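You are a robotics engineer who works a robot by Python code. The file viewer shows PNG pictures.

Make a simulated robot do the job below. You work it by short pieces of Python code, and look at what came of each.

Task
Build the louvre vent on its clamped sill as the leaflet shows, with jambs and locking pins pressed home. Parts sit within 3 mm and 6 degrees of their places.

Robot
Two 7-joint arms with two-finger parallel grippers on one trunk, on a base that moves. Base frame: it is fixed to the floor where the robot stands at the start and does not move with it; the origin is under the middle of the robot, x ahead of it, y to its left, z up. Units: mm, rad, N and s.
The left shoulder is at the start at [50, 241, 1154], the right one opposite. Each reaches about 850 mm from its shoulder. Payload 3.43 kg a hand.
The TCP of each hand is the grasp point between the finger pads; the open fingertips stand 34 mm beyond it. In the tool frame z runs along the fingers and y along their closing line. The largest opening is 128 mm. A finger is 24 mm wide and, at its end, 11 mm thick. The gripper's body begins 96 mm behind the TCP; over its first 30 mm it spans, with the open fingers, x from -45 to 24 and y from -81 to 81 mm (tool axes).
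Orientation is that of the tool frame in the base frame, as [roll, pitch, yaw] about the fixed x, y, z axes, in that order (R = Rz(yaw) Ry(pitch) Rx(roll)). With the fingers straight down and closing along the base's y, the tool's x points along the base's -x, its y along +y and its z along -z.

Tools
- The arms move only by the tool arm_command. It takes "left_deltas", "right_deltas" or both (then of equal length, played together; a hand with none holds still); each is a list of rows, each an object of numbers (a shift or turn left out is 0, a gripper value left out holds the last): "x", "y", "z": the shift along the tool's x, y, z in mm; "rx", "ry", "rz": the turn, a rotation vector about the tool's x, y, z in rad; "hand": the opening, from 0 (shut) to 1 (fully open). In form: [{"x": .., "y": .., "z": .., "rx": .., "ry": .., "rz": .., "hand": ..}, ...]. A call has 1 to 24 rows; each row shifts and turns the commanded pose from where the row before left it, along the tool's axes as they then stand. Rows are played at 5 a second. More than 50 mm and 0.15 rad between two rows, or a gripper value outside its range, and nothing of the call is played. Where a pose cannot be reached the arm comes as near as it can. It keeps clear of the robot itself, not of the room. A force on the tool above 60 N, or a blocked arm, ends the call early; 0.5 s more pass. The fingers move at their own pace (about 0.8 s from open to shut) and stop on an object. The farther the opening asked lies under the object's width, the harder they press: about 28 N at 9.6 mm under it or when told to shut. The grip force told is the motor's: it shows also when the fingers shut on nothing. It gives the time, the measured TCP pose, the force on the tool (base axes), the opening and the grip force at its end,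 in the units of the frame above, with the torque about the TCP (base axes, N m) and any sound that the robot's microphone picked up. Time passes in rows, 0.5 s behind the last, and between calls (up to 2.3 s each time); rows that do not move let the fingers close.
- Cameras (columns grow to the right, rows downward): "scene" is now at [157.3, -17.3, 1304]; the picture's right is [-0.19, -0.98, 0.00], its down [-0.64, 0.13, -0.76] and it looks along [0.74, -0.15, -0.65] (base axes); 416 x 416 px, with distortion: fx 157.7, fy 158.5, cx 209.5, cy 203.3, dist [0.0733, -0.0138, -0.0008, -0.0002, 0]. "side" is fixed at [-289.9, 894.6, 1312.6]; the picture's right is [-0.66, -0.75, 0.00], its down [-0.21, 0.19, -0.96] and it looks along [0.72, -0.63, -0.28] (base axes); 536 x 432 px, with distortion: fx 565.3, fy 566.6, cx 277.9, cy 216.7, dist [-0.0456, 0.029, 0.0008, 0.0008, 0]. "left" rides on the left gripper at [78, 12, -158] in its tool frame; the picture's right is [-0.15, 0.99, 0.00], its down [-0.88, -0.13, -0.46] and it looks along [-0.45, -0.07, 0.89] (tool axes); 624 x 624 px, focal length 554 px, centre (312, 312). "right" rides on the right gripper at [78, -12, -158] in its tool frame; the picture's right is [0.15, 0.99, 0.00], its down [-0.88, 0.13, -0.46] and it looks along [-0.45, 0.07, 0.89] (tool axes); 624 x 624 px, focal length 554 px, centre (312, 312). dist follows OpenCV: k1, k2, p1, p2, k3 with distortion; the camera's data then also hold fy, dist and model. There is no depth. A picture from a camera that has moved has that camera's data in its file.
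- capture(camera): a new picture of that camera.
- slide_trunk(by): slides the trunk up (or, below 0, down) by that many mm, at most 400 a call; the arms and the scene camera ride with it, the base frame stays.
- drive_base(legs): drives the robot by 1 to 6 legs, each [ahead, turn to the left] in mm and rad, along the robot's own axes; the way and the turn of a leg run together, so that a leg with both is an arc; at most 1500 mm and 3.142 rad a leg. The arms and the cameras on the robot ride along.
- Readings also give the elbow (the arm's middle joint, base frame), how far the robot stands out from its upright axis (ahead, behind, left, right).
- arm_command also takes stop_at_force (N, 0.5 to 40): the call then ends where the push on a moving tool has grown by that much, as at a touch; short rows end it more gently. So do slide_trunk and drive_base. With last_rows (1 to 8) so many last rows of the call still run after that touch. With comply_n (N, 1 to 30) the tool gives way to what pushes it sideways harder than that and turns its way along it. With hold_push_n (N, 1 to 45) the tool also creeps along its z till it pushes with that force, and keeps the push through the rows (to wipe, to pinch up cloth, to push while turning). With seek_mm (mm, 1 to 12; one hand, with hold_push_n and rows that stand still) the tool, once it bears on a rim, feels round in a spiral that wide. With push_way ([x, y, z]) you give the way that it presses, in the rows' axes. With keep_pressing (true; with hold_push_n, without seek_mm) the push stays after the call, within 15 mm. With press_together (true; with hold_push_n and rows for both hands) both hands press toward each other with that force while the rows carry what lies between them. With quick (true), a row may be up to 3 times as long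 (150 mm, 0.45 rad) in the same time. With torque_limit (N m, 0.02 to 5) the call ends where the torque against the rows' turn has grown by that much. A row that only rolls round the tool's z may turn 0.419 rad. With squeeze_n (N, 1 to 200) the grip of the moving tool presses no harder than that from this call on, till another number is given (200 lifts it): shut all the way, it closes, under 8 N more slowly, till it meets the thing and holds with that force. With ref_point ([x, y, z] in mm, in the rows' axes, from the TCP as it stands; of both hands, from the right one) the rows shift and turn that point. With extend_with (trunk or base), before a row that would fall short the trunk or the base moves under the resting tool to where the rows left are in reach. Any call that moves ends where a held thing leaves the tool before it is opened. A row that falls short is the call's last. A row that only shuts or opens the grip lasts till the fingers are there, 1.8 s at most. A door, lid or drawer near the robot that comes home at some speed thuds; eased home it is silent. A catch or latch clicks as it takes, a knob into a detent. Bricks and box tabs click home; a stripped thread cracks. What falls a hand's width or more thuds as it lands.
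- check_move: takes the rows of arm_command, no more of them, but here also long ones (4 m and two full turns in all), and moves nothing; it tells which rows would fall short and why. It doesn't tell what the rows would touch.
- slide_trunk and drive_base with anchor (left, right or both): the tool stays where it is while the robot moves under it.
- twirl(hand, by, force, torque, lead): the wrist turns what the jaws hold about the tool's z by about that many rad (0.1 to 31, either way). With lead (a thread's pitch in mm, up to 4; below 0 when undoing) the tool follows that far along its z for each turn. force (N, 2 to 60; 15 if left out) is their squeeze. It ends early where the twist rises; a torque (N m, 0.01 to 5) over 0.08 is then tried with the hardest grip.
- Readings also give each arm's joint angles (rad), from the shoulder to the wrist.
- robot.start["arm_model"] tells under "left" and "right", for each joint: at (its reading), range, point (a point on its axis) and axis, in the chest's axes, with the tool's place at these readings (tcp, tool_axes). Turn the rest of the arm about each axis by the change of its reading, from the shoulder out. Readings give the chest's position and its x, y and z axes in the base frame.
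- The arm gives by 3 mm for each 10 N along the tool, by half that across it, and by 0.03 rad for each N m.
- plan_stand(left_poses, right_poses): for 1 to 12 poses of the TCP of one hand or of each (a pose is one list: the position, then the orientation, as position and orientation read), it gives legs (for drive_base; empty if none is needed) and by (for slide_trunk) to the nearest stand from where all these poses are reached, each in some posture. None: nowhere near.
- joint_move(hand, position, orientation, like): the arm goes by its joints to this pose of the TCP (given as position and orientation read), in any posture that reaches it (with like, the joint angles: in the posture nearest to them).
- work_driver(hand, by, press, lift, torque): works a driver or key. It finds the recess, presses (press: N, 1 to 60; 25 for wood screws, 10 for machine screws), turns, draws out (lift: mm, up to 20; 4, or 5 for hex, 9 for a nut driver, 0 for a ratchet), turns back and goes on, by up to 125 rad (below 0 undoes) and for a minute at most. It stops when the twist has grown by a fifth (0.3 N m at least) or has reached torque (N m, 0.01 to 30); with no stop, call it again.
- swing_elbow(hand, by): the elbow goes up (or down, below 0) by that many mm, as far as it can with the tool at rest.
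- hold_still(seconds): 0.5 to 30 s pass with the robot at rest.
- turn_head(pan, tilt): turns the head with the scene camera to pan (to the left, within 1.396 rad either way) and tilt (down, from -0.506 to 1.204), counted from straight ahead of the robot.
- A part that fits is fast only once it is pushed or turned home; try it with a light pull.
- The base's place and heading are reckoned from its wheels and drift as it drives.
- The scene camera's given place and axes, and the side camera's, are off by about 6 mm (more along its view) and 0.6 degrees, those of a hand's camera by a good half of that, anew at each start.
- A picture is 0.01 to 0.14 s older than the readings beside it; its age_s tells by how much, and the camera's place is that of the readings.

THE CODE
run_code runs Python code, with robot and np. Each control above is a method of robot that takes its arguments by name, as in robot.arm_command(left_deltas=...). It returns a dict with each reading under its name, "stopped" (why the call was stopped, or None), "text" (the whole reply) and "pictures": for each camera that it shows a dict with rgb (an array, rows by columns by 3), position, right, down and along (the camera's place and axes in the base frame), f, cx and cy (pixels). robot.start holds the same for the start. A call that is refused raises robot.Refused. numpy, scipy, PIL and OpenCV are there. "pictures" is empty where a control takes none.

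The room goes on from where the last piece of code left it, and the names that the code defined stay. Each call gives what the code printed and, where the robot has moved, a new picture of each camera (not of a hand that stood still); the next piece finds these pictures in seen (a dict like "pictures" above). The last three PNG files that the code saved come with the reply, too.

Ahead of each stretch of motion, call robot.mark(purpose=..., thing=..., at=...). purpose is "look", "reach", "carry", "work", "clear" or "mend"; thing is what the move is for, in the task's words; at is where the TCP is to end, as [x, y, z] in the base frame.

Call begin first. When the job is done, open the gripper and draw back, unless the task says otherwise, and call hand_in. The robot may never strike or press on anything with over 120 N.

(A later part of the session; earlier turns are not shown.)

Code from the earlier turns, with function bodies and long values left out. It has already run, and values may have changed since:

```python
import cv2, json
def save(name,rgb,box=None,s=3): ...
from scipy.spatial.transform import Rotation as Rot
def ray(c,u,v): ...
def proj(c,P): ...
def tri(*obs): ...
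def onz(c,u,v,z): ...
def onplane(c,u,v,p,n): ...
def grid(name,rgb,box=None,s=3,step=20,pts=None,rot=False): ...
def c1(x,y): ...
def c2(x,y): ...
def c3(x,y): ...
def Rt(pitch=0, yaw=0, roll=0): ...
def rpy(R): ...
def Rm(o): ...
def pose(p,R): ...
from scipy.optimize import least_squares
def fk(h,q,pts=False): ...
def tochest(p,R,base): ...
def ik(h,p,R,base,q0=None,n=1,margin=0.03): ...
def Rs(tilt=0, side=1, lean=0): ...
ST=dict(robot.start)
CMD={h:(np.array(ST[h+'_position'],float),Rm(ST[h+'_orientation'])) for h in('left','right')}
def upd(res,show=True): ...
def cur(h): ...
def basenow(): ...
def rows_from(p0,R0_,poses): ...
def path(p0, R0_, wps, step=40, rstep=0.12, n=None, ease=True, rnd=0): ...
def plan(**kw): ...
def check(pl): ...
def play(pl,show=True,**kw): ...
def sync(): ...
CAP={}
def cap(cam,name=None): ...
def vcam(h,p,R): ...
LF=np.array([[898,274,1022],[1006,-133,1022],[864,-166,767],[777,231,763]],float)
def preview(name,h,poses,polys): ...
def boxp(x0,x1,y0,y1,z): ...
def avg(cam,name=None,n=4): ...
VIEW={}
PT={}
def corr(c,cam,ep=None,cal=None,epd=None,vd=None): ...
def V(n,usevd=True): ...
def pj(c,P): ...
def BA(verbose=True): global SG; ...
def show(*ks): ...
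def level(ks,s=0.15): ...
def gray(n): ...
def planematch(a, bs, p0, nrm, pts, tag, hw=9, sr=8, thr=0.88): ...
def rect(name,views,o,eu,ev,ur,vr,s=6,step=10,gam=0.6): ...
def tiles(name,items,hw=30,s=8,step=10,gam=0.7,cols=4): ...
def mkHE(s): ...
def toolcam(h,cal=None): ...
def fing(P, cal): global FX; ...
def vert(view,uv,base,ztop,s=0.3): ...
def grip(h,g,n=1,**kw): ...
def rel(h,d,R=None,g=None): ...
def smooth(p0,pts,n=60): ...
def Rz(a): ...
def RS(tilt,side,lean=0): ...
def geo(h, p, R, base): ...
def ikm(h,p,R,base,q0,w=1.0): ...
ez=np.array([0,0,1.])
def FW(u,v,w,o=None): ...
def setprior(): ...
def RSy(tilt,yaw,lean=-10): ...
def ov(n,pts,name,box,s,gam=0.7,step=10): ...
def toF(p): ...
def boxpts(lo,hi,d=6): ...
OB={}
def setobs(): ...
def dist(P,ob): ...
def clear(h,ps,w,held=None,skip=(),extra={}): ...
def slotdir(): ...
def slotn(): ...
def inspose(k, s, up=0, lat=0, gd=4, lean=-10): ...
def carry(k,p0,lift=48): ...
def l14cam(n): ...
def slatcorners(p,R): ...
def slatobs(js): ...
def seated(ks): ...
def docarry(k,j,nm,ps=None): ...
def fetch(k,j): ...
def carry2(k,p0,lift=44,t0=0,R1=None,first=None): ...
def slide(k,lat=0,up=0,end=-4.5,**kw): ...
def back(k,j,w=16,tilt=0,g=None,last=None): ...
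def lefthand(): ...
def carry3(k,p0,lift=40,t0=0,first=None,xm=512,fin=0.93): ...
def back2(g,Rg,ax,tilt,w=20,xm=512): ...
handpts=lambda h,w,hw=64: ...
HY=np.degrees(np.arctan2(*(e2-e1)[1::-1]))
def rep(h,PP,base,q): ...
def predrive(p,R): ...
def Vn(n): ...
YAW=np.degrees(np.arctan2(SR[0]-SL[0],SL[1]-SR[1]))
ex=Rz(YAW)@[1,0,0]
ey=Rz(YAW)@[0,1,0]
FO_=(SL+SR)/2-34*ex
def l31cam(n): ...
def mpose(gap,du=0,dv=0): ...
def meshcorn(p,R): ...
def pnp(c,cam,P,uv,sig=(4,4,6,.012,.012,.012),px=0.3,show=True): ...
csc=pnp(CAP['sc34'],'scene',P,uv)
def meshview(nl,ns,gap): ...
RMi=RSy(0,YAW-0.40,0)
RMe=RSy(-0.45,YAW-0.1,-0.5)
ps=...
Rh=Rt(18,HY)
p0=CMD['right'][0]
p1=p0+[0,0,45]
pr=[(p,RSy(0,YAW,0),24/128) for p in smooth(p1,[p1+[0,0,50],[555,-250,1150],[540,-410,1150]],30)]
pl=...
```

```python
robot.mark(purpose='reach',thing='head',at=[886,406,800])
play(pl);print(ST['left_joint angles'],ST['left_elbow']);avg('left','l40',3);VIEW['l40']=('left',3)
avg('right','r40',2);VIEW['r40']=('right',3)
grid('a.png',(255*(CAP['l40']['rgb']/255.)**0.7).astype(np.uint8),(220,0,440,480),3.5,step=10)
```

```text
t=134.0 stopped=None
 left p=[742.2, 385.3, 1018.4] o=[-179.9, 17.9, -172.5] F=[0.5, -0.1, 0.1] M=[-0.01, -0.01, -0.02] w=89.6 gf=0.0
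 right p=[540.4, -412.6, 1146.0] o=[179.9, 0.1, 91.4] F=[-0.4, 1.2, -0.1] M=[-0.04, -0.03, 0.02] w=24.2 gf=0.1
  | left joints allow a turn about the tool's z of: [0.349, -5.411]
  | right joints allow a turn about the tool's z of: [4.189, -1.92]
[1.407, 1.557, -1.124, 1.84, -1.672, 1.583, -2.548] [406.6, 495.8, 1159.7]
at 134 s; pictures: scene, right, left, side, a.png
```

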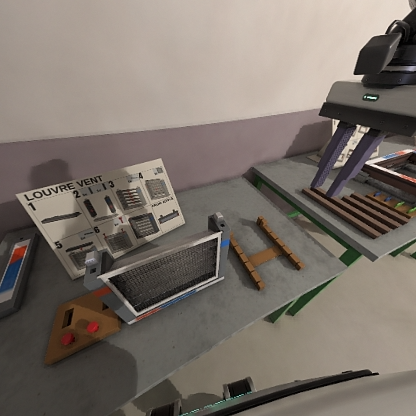

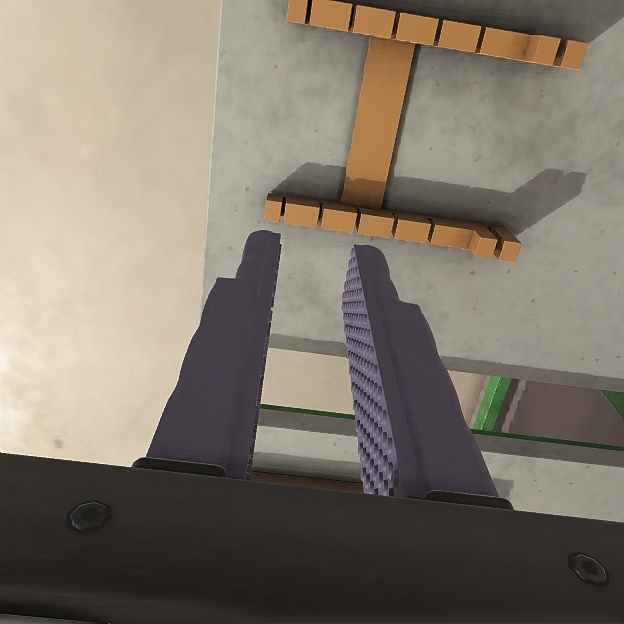

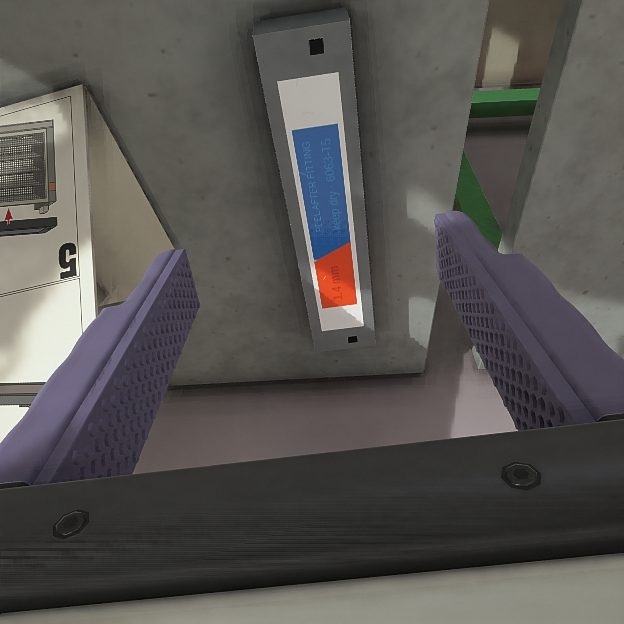

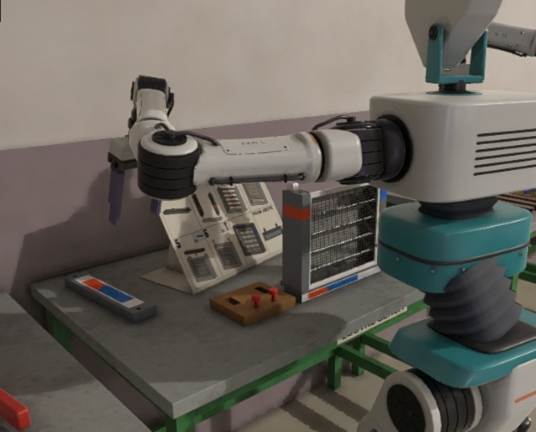

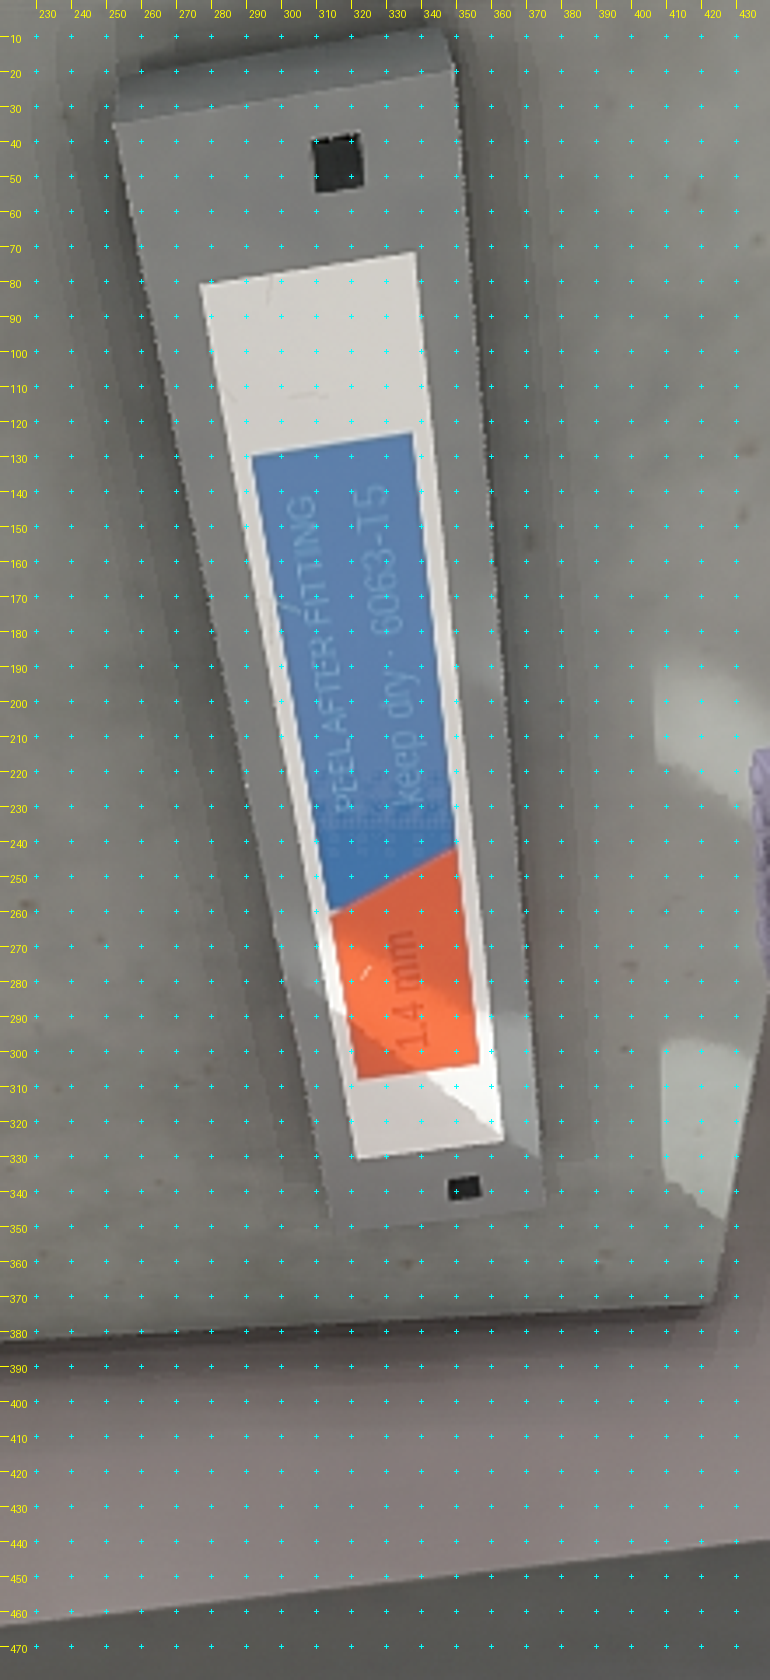

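```python
def cen(rgb,u,v,r=12,dark=True):
    a=rgb.astype(float).mean(2);u=int(round(u));v=int(round(v));w=a[v-r:v+r+1,u-r:u+r+1]
    bg=np.median(np.r_[w[0],w[-1],w[:,0],w[:,-1]]);fg=np.percentile(w,3 if dark else 97)
    m=np.clip(((w-bg)/(fg-bg)-0.25)/0.5,0,1);yy,xx=np.mgrid[-r:r+1,-r:r+1];return (u+(m*xx).sum()/m.sum(),v+(m*yy).sum()/m.sum())
c=Vn('l40');hA=cen(c['rgb'],316,46,13);hB=cen(c['rgb'],352,339,8);print(hA,hB)
for nm,u,v in[('NR',(523.5,274),(251.8,35)),('NL',(612.3,254.3),(349.3,19.5)),('hole',(580,278),hA),('lab',(540.3,308.5),(276.5,80.7))]: print(nm,tri((V('l9'),*u),(c,*v)))
for z in(783,785,787):
    A,B_=onz(c,*hA,z),onz(c,*hB,z);NR,NL=onz(c,251.8,35,z),onz(c,349.3,19.5,z);d=(B_-A)/np.linalg.norm(B_-A);n=np.cross(ez,d)
    print(z,A,B_,np.linalg.norm(B_-A).round(1),np.degrees(np.arctan2(d[1],d[0])).round(2),'w',np.linalg.norm(NL-NR).round(1),'hole from left edge',((NL-A)@n).round(1),'from right',((A-NR)@n).round(1),'from end',((A-NL)@d).round(1))
print('end height',onplane(c,346.5,6.5,NL,d))
```

```text
(np.float64(316.15516676227156), np.float64(46.1991723346718)) (np.float64(352.13684960798287), np.float64(339.06648451730416))
NR (array([741.4, 358.4, 782.1]), [0.4, 0.4])
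NL (array([733.9, 419. , 780.9]), [0.6, 0.6])
hole (array([749.3, 398.5, 781.2]), [0.6, 0.6])
lab (array([770.5, 372.4, 781.4]), [0.6, 0.6])
783 [748.  398.6 783. ] [1025.2  435.   783. ] 279.6 7.48 w 60.9 hole from left edge 22.2 from right 38.7 from end 12.5
785 [747.3 398.5 785. ] [1023.   434.7  785. ] 278.1 7.48 w 60.4 hole from left edge 22.0 from right 38.4 from end 12.4
787 [746.6 398.4 787. ] [1020.8  434.4  787. ] 276.6 7.48 w 60.1 hole from left edge 21.9 from right 38.2 from end 12.4
end height [731.4 419.  762.3]
at 134 s; pictures: none, as the robot has not moved
```

```python
HY=7.48;dH=Rz(HY)@[1,0,0];nH=Rz(HY)@[0,1,0];zH=787.
hAw,hBw=onz(c,*hA,zH),onz(c,*hB,zH);HCt=(hAw+hBw)/2-8.1*nH;print(HCt)
Rh=Rt(18,HY);gH=HCt-7.6*dH;gH[2]=801.5
p0=CMD['left'][0];pts=smooth(p0,[(p0+gH)/2+[12,0,10],gH+[-14,-2,60],gH+[0,0,22],gH],40)
pl=plan(left=[(p,Rh,84/128) for p in pts],step=30);check(pl)
robot.mark(purpose='reach',thing='head',at=gH.round().tolist())
play(pl);print(gH,ST['left_joint angles']);avg('left','l41',3);VIEW['l41']=('left',3)
ov(Vn('l41'),[hBw,onz(c,314,260,zH),onz(c,349.5,241.5,zH),onz(c,321.7,308,zH),onz(c,356.5,303,zH)],'a.png',(100,0,520,480),3)
```

```text
[884.75445885 408.36892806 787.        ]
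every row is in reach
t=136.3 stopped=None
 left p=[878.6, 408.2, 801.7] o=[-179.9, 17.8, -172.5] F=[-0.1, -1.0, 0.1] M=[0.01, -0.01, -0.02] w=83.7 gf=0.1
 right p=[541.8, -411.1, 1147.1] o=[179.9, 0.2, 91.4] F=[-0.2, 0.3, -0.6] M=[-0.02, 0.04, -0.02] w=24.2 gf=0.1
  | left joints allow a turn about the tool's z of: [0.175, -5.76]
[877.21913209 407.37955926 801.5       ] [1.136, 1.105, -1.34, 1.096, -1.772, 1.045, -2.798]
at 136 s; pictures: scene, left, side, a.png
```

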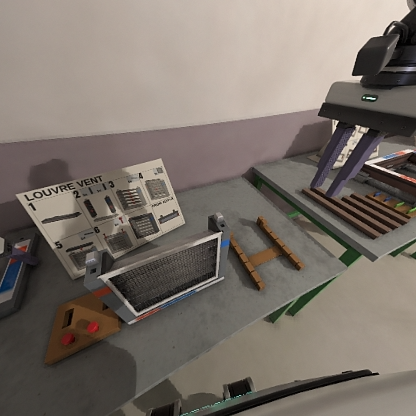

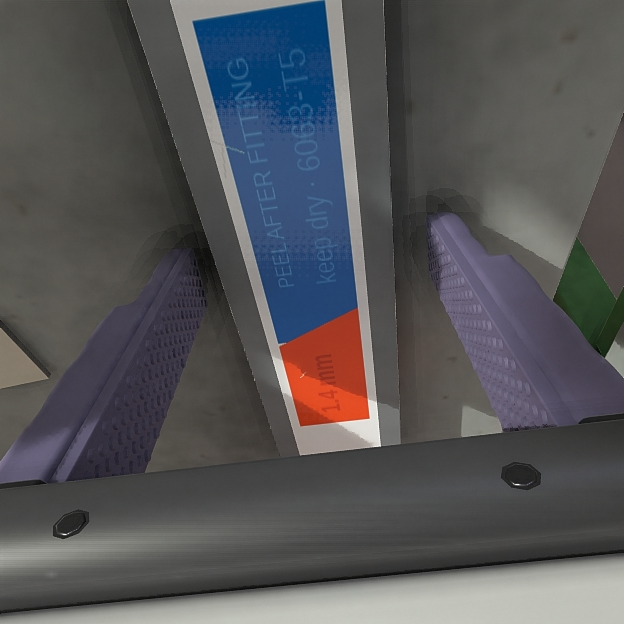

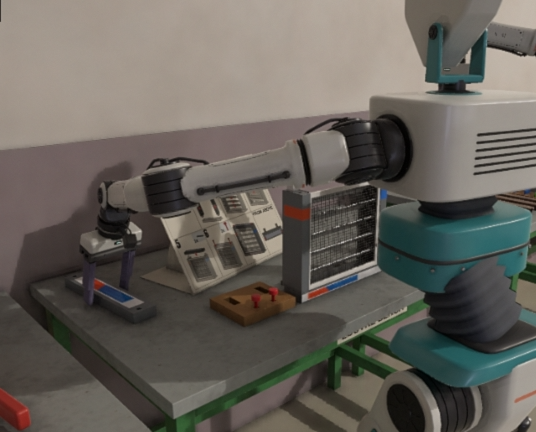

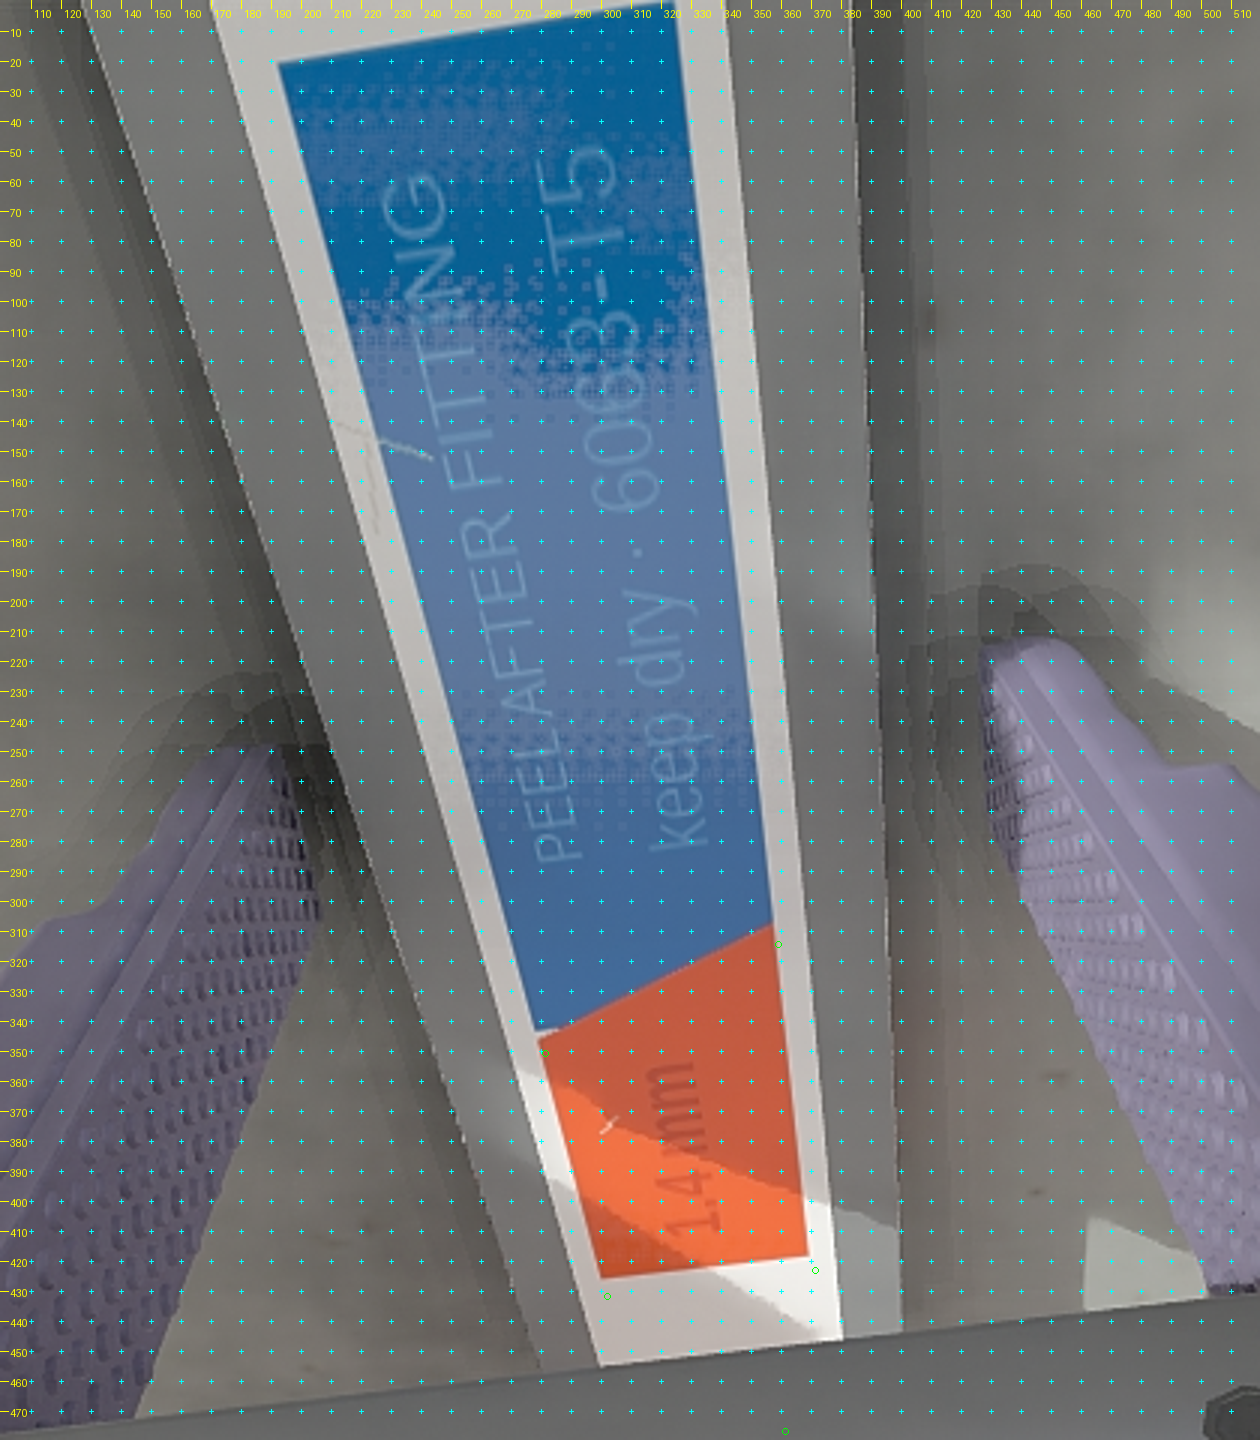

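```python
grip('left',0);avg('left','l42',3);VIEW['l42']=('left',3)
a=CAP['l42']['rgb'];b=CAP['l40']['rgb']
tiles('a.png',[(a,192,22),(a,357,307),(a,300,425),(a,369,418),(b,292,130),(b,350,241),(b,322,308),(b,356,303)],hw=14,s=15,step=5,gam=1)
```

```text
t=137.3 stopped=None
 left p=[878.3, 408.0, 801.9] o=[-179.7, 17.9, -172.5] F=[1.2, 0.1, 0.6] M=[0.07, -0.01, -0.02] w=59.9 gf=27.7
 right p=[541.7, -411.1, 1147.0] o=[179.9, 0.2, 91.4] F=[0.5, 0.3, -0.2] M=[0.01, -0.02, 0.01] w=24.2 gf=0.0
  | left joints allow a turn about the tool's z of: [0.175, -5.76]
at 137 s; pictures: scene, left, side, a.png
```

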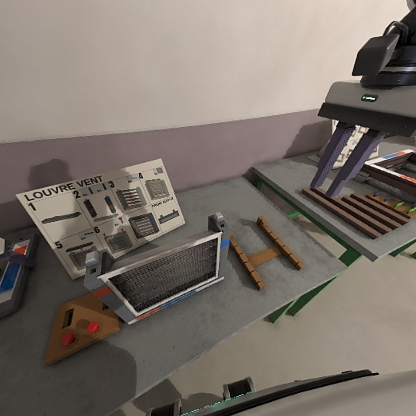

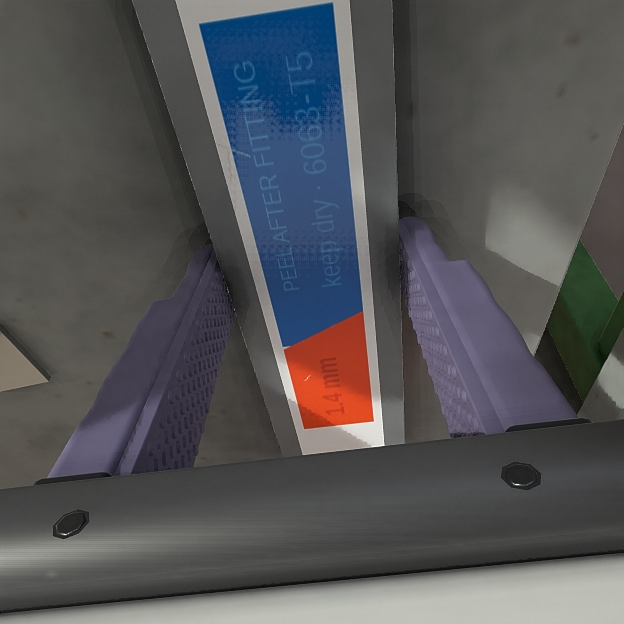

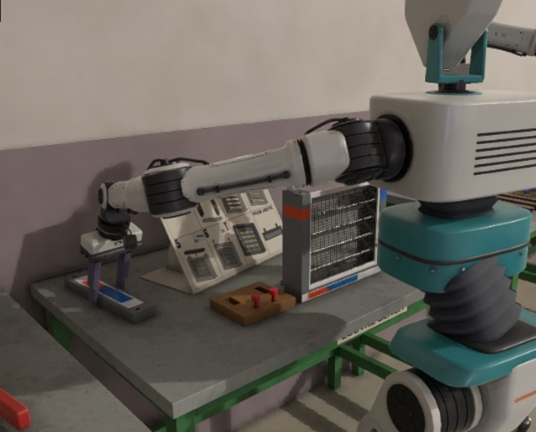

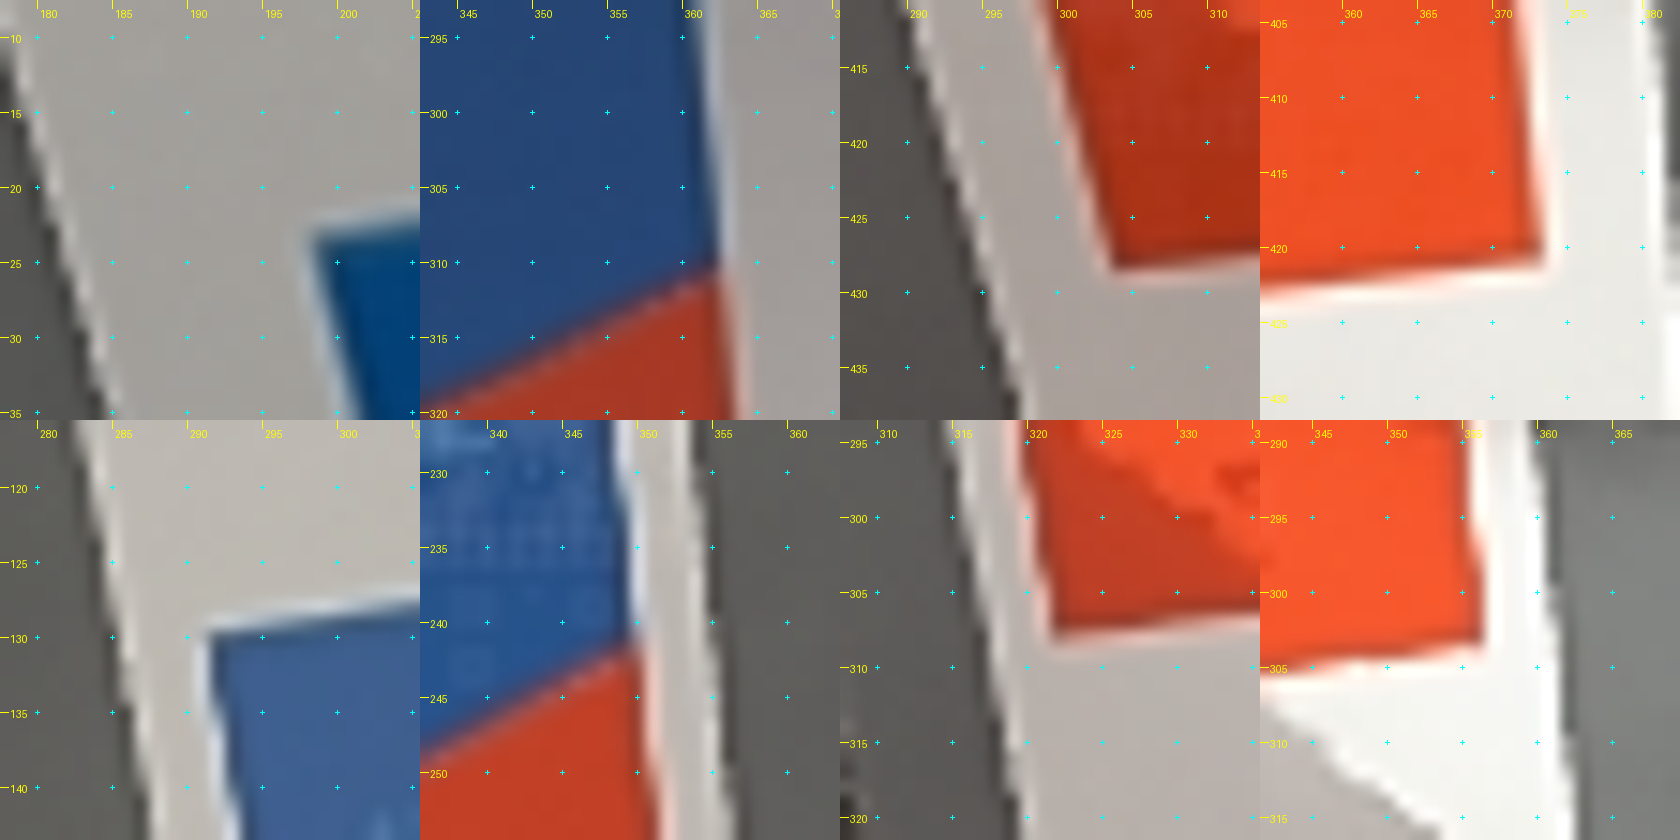

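```python
# head frame: origin top centre, x along (near->far), y toward the hole side, z up
c40=Vn('l40');zH=787.5;A_,B_=onz(c40,*hA,zH),onz(c40,*hB,zH);dH=(B_-A_)/np.linalg.norm(B_-A_);nH=np.cross(ez,dH);RH=np.stack([dH,nH,ez],1);OH=(A_+B_)/2-8.1*nH
def onzf(c,u,v,z): o,d=ray(c,u,v);return o+d*(z-o[2])/d[2]
m40=[(291.4,129.7),(349.9,241.3),(321.7,308),(356.7,303.5),(337.5,123.2)]
ML=np.array([(onzf(c40,*uv,zH)-OH)@RH for uv in m40]);print(ML.round(1),np.linalg.norm(B_-A_))
def labelpts(rgb,init):
    g=cv2.GaussianBlur(rgb[...,1].astype(np.float32),(0,0),0.8)
    return cv2.cornerSubPix(g,np.float32(init).reshape(-1,1,2),(4,4),(-1,-1),(3,50,1e-3))[:,0]
tc=toolcam('left')
def headinhand(uv,R_prior,sig=0.004):
    def f(x):
        R=Rot.from_rotvec(x[3:]).as_matrix()@R_prior
        return np.r_[(pj(tc,ML@R.T+x[:3])-uv).ravel()/0.4,x[3:]/sig]
    s=least_squares(f,np.r_[-2,0,16,0,0,0.]);R=Rot.from_rotvec(s.x[3:]).as_matrix()@R_prior
    print('t',s.x[:3].round(2),'rot deg',np.degrees(s.x[3:]).round(2),'res',(s.fun[:10]*.4).round(1));return s.x[:3],R
m42=np.array([(198.2,23.2),(362.8,310.5),(303.5,428.6),(373.7,421.3),(332.5,2.3)])
Rprior=cur('left')[1].T@RH
tH,RHt=headinhand(m42,Rprior)
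p,R=cur('left');print('world',(p+R@tH).round(1),OH.round(1),'nominal t',((HCt-gH)@Rh).round(1))
grid('a.png',CAP['l42']['rgb'],(315,0,350,20),20,step=5)
```

```text
[[-85.7 -16.    0. ]
 [ 18.1  16.    0. ]
 [ 90.6 -16.1   0. ]
 [ 90.5  16.1   0. ]
 [-85.5  16.2   0. ]] 276.15654980463535
t [ 0.16 -0.02 15.92] rot deg [0.   0.04 0.09] res [ 0.1 -0.2 -0.4  0.3  0.5  0.2 -0.1 -0.3 -0.   0. ]
world [883.  408.5 786.7] [884.4 408.4 787.5] nominal t [-2.7 -0.  16.1]
at 137 s; pictures: a.png
```

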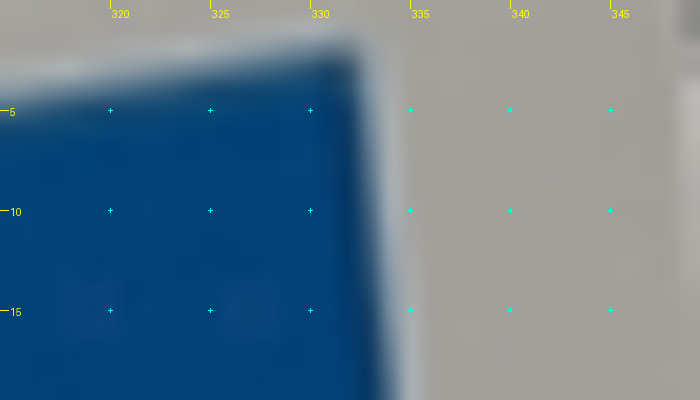

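```python
RHf=np.stack([ey,-ex,ez],1)
def hpose(gap,du=0,dv=0,dyaw=0,t=None,Rt_=None):
    t=tH if t is None else t;Rt_=RHt if Rt_ is None else Rt_
    R=Rz(dyaw)@RHf@Rt_.T;return FW(30+du,dv,258.4+gap)-R@t,R
headpts=boxpts((-150,-30,-25),(150,30,0),10)@RHt.T+tH
lx=np.array([-229,-397.,0]);lx=LF[1]-LF[0];lx/=np.linalg.norm(lx);ly=LF[3]-LF[0];ly-=lx*(ly@lx);ly/=np.linalg.norm(ly)
OB['leaflet']=(LF[0],np.stack([lx,ly,np.cross(lx,ly)],1),(-5,-5,-5),(430,300,5));OB.pop('mesh',None)
def righthand():
    p,R=CMD['right'];return {'Rbody':(p,R,(-48,-66,-290),(48,66,34)),'Rcam':(p,R,(50,-40,-195),(108,16,-140))}
pe,Re=hpose(32);p0=CMD['left'][0];p1=p0+[0,0,30]
pts=smooth(p1,[p1+[-5,0,60],[800,410,1050],[720,330,1125],[640,100,1125],pe+[0,25,25],pe],60)
L_=np.r_[0,np.cumsum(np.linalg.norm(np.diff(np.vstack([p1,pts]),axis=0),axis=1))][1:];f=np.clip((L_/L_[-1]-0.1)/0.78,0,1)
rv=Rot.from_matrix(Re@Rh.T).as_rotvec()
wp=[(p,Rot.from_rotvec(rv*t).as_matrix()@Rh,None) for p,t in zip(pts,f)]
ps=[(p0+[0,0,z],Rh,None) for z in(10,30)]+path(p1,Rh,wp,step=38,rstep=.11,ease=False)
ps=ps[:-1]+path(ps[-2][0],ps[-2][1],[(pe,Re,None)],n=2)
clear('left',ps,60,headpts,extra=righthand());check({'left':ps});print(len(ps),pe,np.degrees(rpy(Re)))
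```

```text
{'table': ('hand 8@0', 'held 3@0'), 'orange': ('hand 45@19', 'held 11@23'), 'blue': ('hand 118@23', 'held 11@23')}
every row is in reach
24 [ 608.51271727  -79.84060405 1091.66112636] [-179.71069093   17.92000054  -88.29570134]
at 137 s; pictures: scene, side
```

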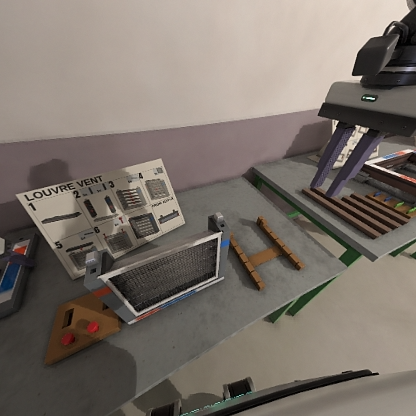

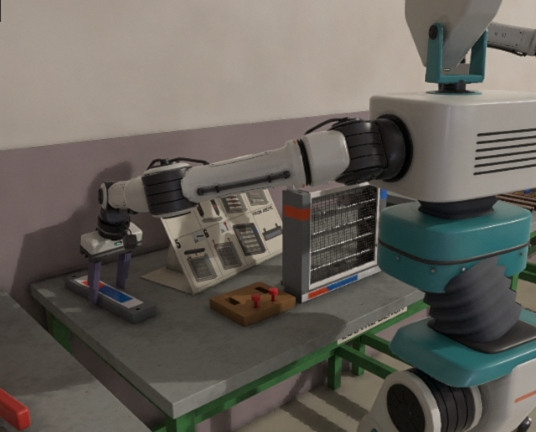

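```python
robot.mark(purpose='carry',thing='head',at=hpose(0)[0].round().tolist())
play({'left':ps});print(CMD['left'][0],ST['left_joint angles'])
avg('left','l43',3);VIEW['l43']=('left',3);avg('scene','sc43',6);avg('side','sd43',4)
m43=labelpts(CAP['l43']['rgb'],m42[[0,2,3]]);m42r=labelpts(CAP['l42']['rgb'],m42[[0,2,3]]);print(m43-m42r)
grid('b.png',CAP['sc43']['rgb'],(50,160,260,330),7,step=10)
```

```text
t=142.6 stopped=None
 left p=[609.8, -81.3, 1092.1] o=[-180.0, 17.9, -88.6] F=[-0.6, 0.3, -3.4] M=[-0.03, -0.01, -0.02] w=59.9 gf=28.4
 right p=[541.8, -411.2, 1147.0] o=[179.9, 0.3, 91.3] F=[0.0, 0.4, 0.5] M=[0.01, -0.02, -0.03] w=24.2 gf=0.0
  | left joints allow a turn about the tool's z of: [2.967, -2.793]
[ 608.51271727  -79.84060405 1091.66112636] [2.286, 0.03, -1.916, 1.473, -0.852, 1.709, -0.11]
[[ 0.00939941 -0.58789253]
 [-0.15527344 -0.291687  ]
 [-0.1166687  -0.3104248 ]]
at 143 s; pictures: scene, left, side, b.png
```

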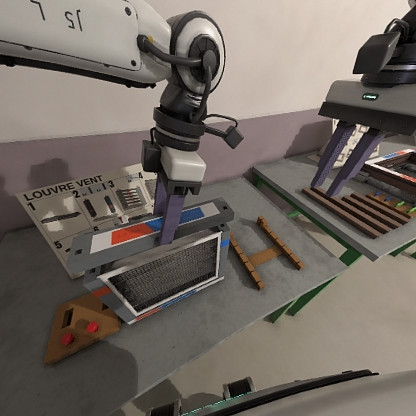

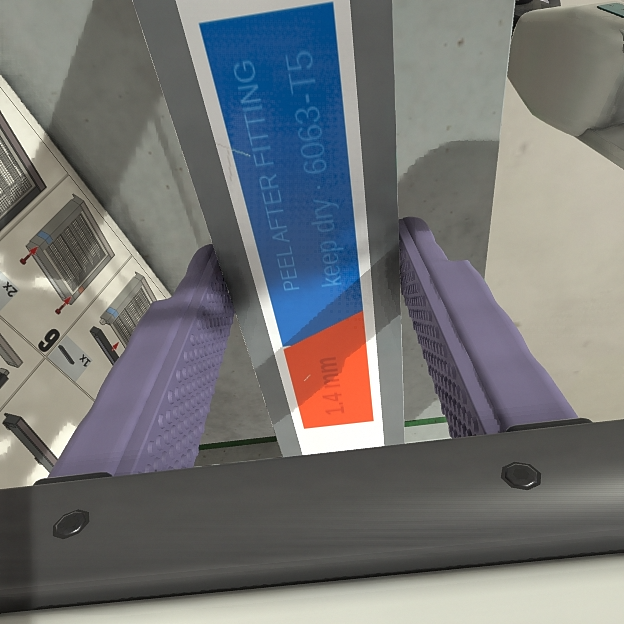

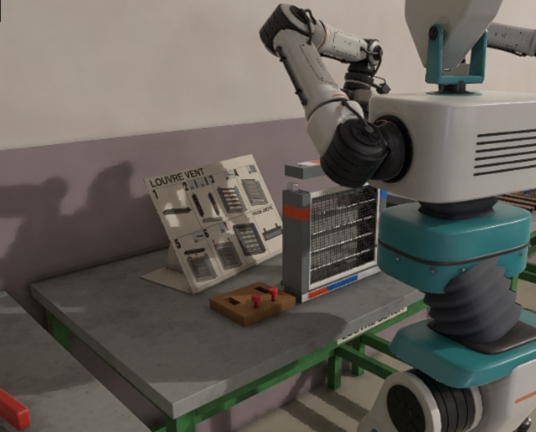

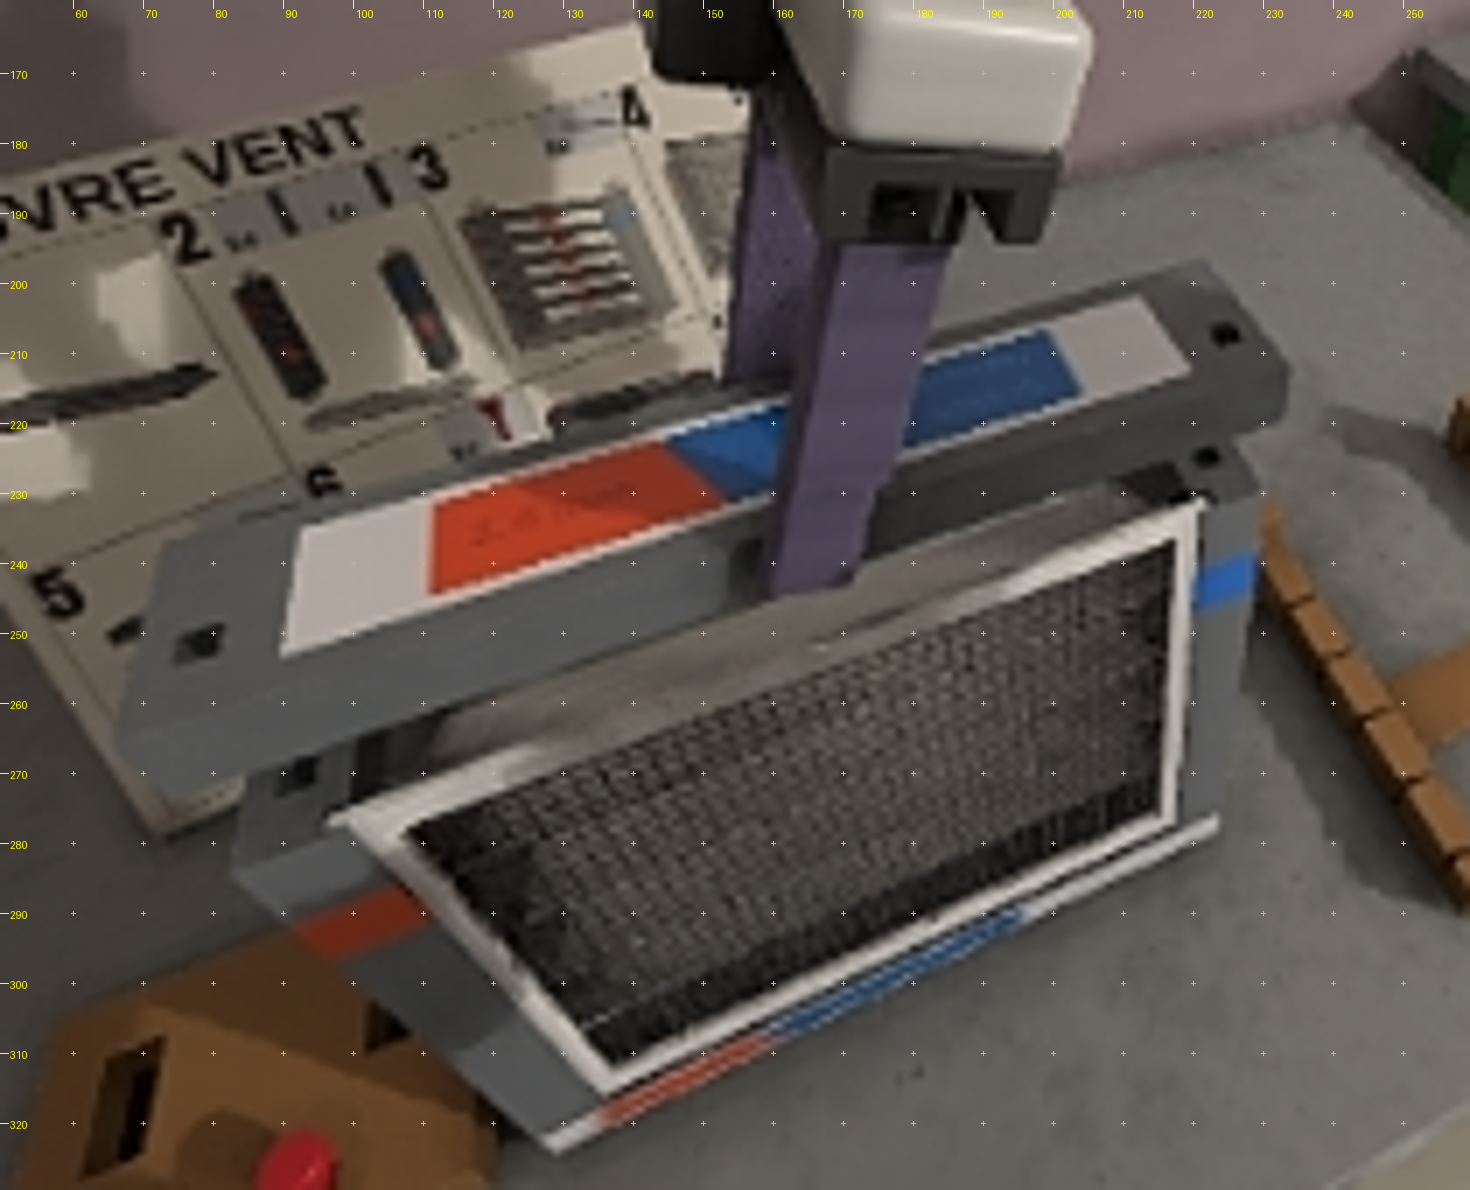

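```python
grid('a.png',CAP['sc43']['rgb'],(40,170,280,320),4,20)
grid('b.png',CAP['sd43']['rgb'],None,2,40)
grid('c.png',CAP['l43']['rgb'],None,1.5,40)
print(CAP['sd43']['rgb'].shape)
print([k for k in PT.keys()])
```

```text
(432, 536, 3)
['LBL', 'LBR', 'LFL', 'LFR', 'RBL', 'RBR', 'RFL', 'RFR', 'bFR', 'boltL', 'boltR', 'oFL', 'oFR', 'pinR', 's1L', 's2L', 's3L', 's4L', 's5L', 'sillBL', 'sillBR', 'sillFL', 'sillFR', 'spotA', 'spotB', 'spotC', 'spotD', 'woodFR', 'oT1', 'oT2', 'oT3', 'oT5', 'pinL', 'lf0', 'lf10', 'lf14', 'lf15', 'lf16', 'lf18', 'lf19', 'lf22', 'lf23', 'lf24', 'lf25', 'lf27', 'lf28', 'lf30', 'lf31', 'lf33', 'lf34', 'lf35', 'lf36', 'lf38', 'lf4', 'lf5', 'lf7', 'lf8', 'lf9', 'bandHi_i', 'bandLo_i', 'bandLo_o', 'mBL', 's3R', 's4R', 's5R', 'bHole', 'bTFo', 's1R', 's2R', 'hBL', 'hFR', 'k1o', 'k3i', 'k3o', 'mTL', 'mTR', 'oHole', 'oTBo', 'oTFo']
at 143 s; pictures: a.png, b.png, c.png
```

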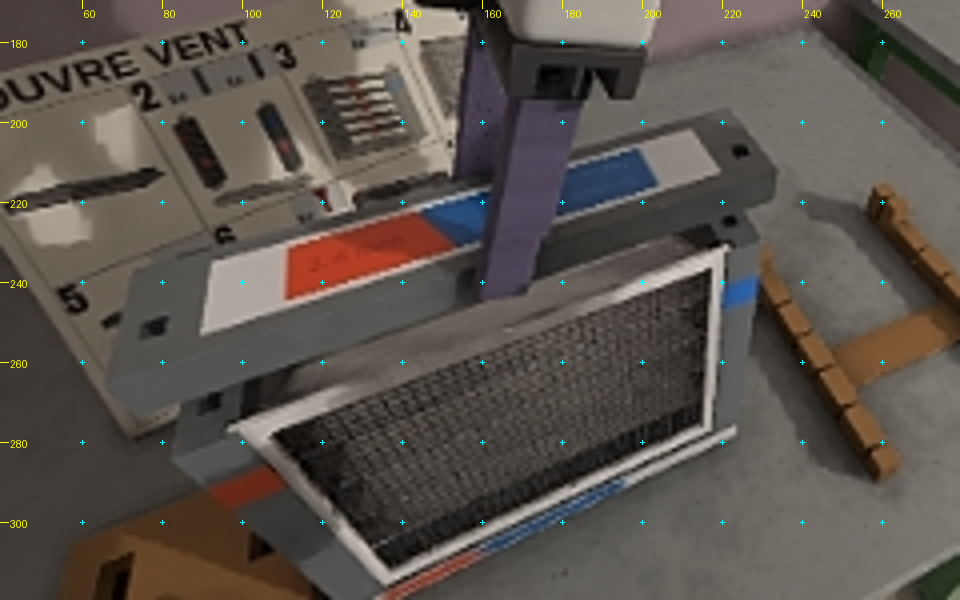

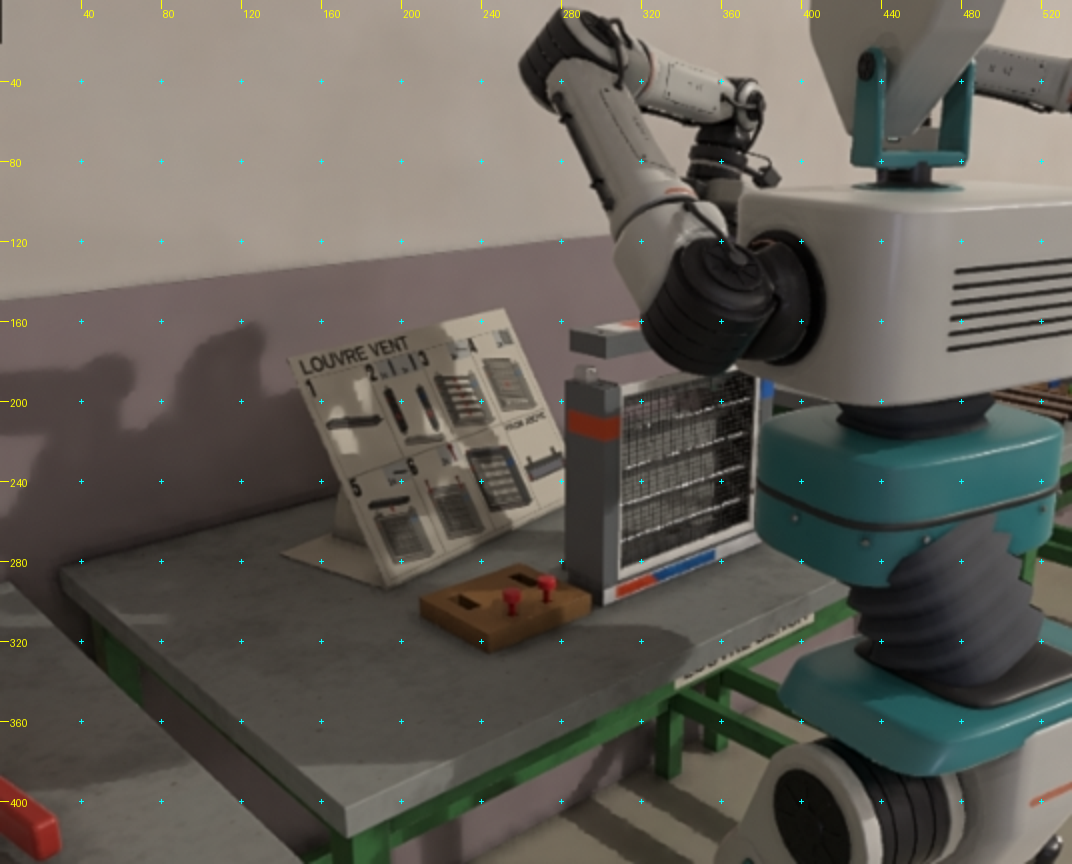

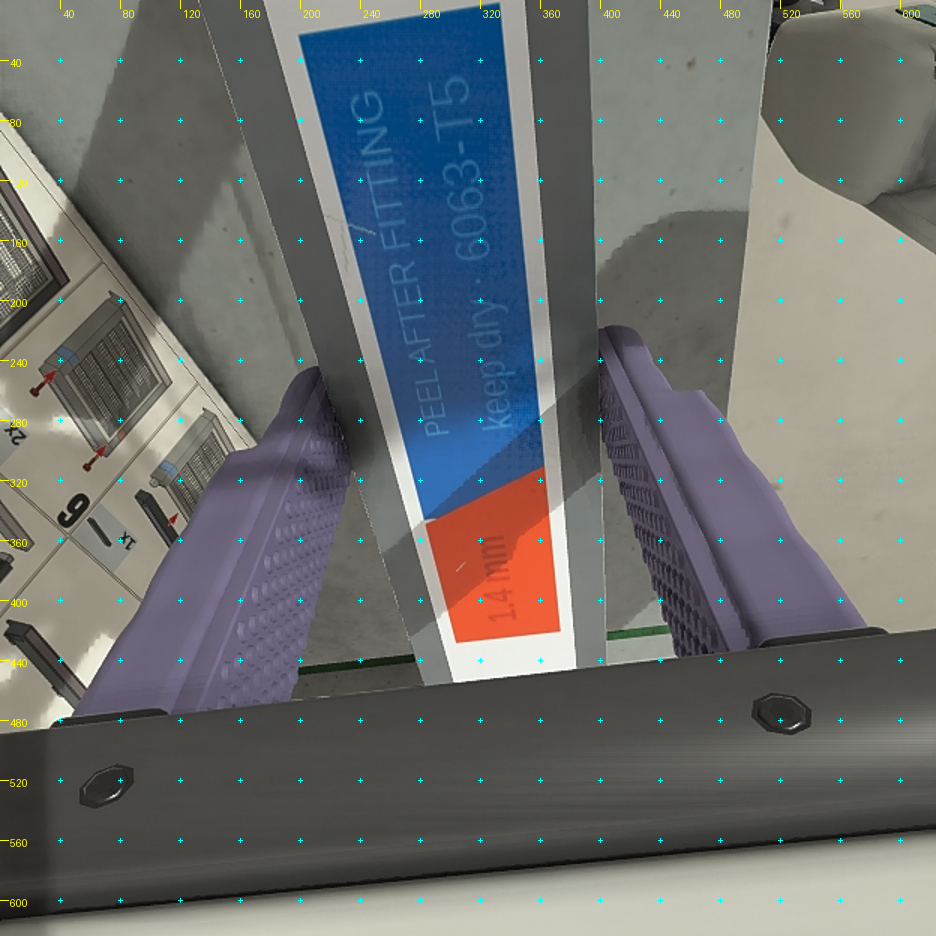

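```python
rgb=CAP['sc43']['rgb']
hl=cen(rgb,78,251,6);hr=cen(rgb,224.5,207.2,4)
print(hl,hr)
c=dict(csc);c['rgb']=rgb
for nm,uv,w in (('headL',hl,258.4+32),('headR',hr,258.4+32),('jL',(92,270),233.4),('jR',(222,224.8),233.4)):
    p=onz(c,uv,FO_[2]+w) if onz.__code__.co_argcount==3 else onz(c,uv[0],uv[1],FO_[2]+w)
    print(nm,toF(p).round(1))
pts=[FW(u,v,w) for u in(0,60) for v in(-150,150) for w in(258.4+32,233.4+32)]+[FW(21.9,s*137.9,w) for s in(1,-1) for w in(233.4,290.4)]+[FW(0,s*150,233.4) for s in (1,-1)]
ov(c,pts,'a.png',(50,180,250,300),5)
cs=V('sd43') if 'sd43' in VIEW else None
print(cs is None)
```

```text
(np.float64(78.24934443818954), np.float64(251.389040449968)) (np.float64(224.48006932409012), np.float64(207.30383448873482))
headL [ 26.7 136.9 290.4]
headR [  24.9 -142.   290.4]
jL [ 23.8 139.8 233.4]
jR [  23.2 -138.7  233.4]
True
at 143 s; pictures: a.png
```

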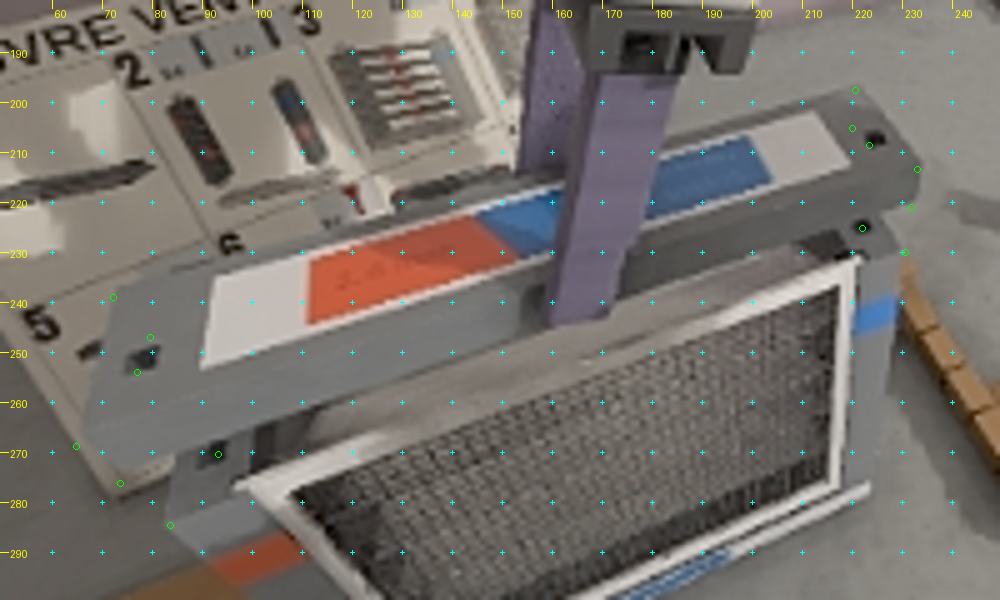

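```python
a=avg('scene','sc44',8);b=avg('side','sd44',8)
rgb=a['rgb']
tiles('a.png',[(rgb,80,262),(rgb,222,215)],hw=32,s=12,step=5,gam=0.7,cols=2)
grid('b.png',(255*(b['rgb']/255.)**0.7).astype(np.uint8),(270,150,330,220),12,5)
print(a['position'],csc['position'],CAP['sc34']['position'],a['along'],CAP['sc34']['along'])
```

```text
[ 379.2  -79.9 1306.9] [ 373.26242795  -80.74463862 1321.81128335] [ 379.1  -79.8 1308.1] [ 0.7023 -0.2866 -0.6516] [ 0.7024 -0.2867 -0.6515]
at 143 s; pictures: a.png, b.png
```

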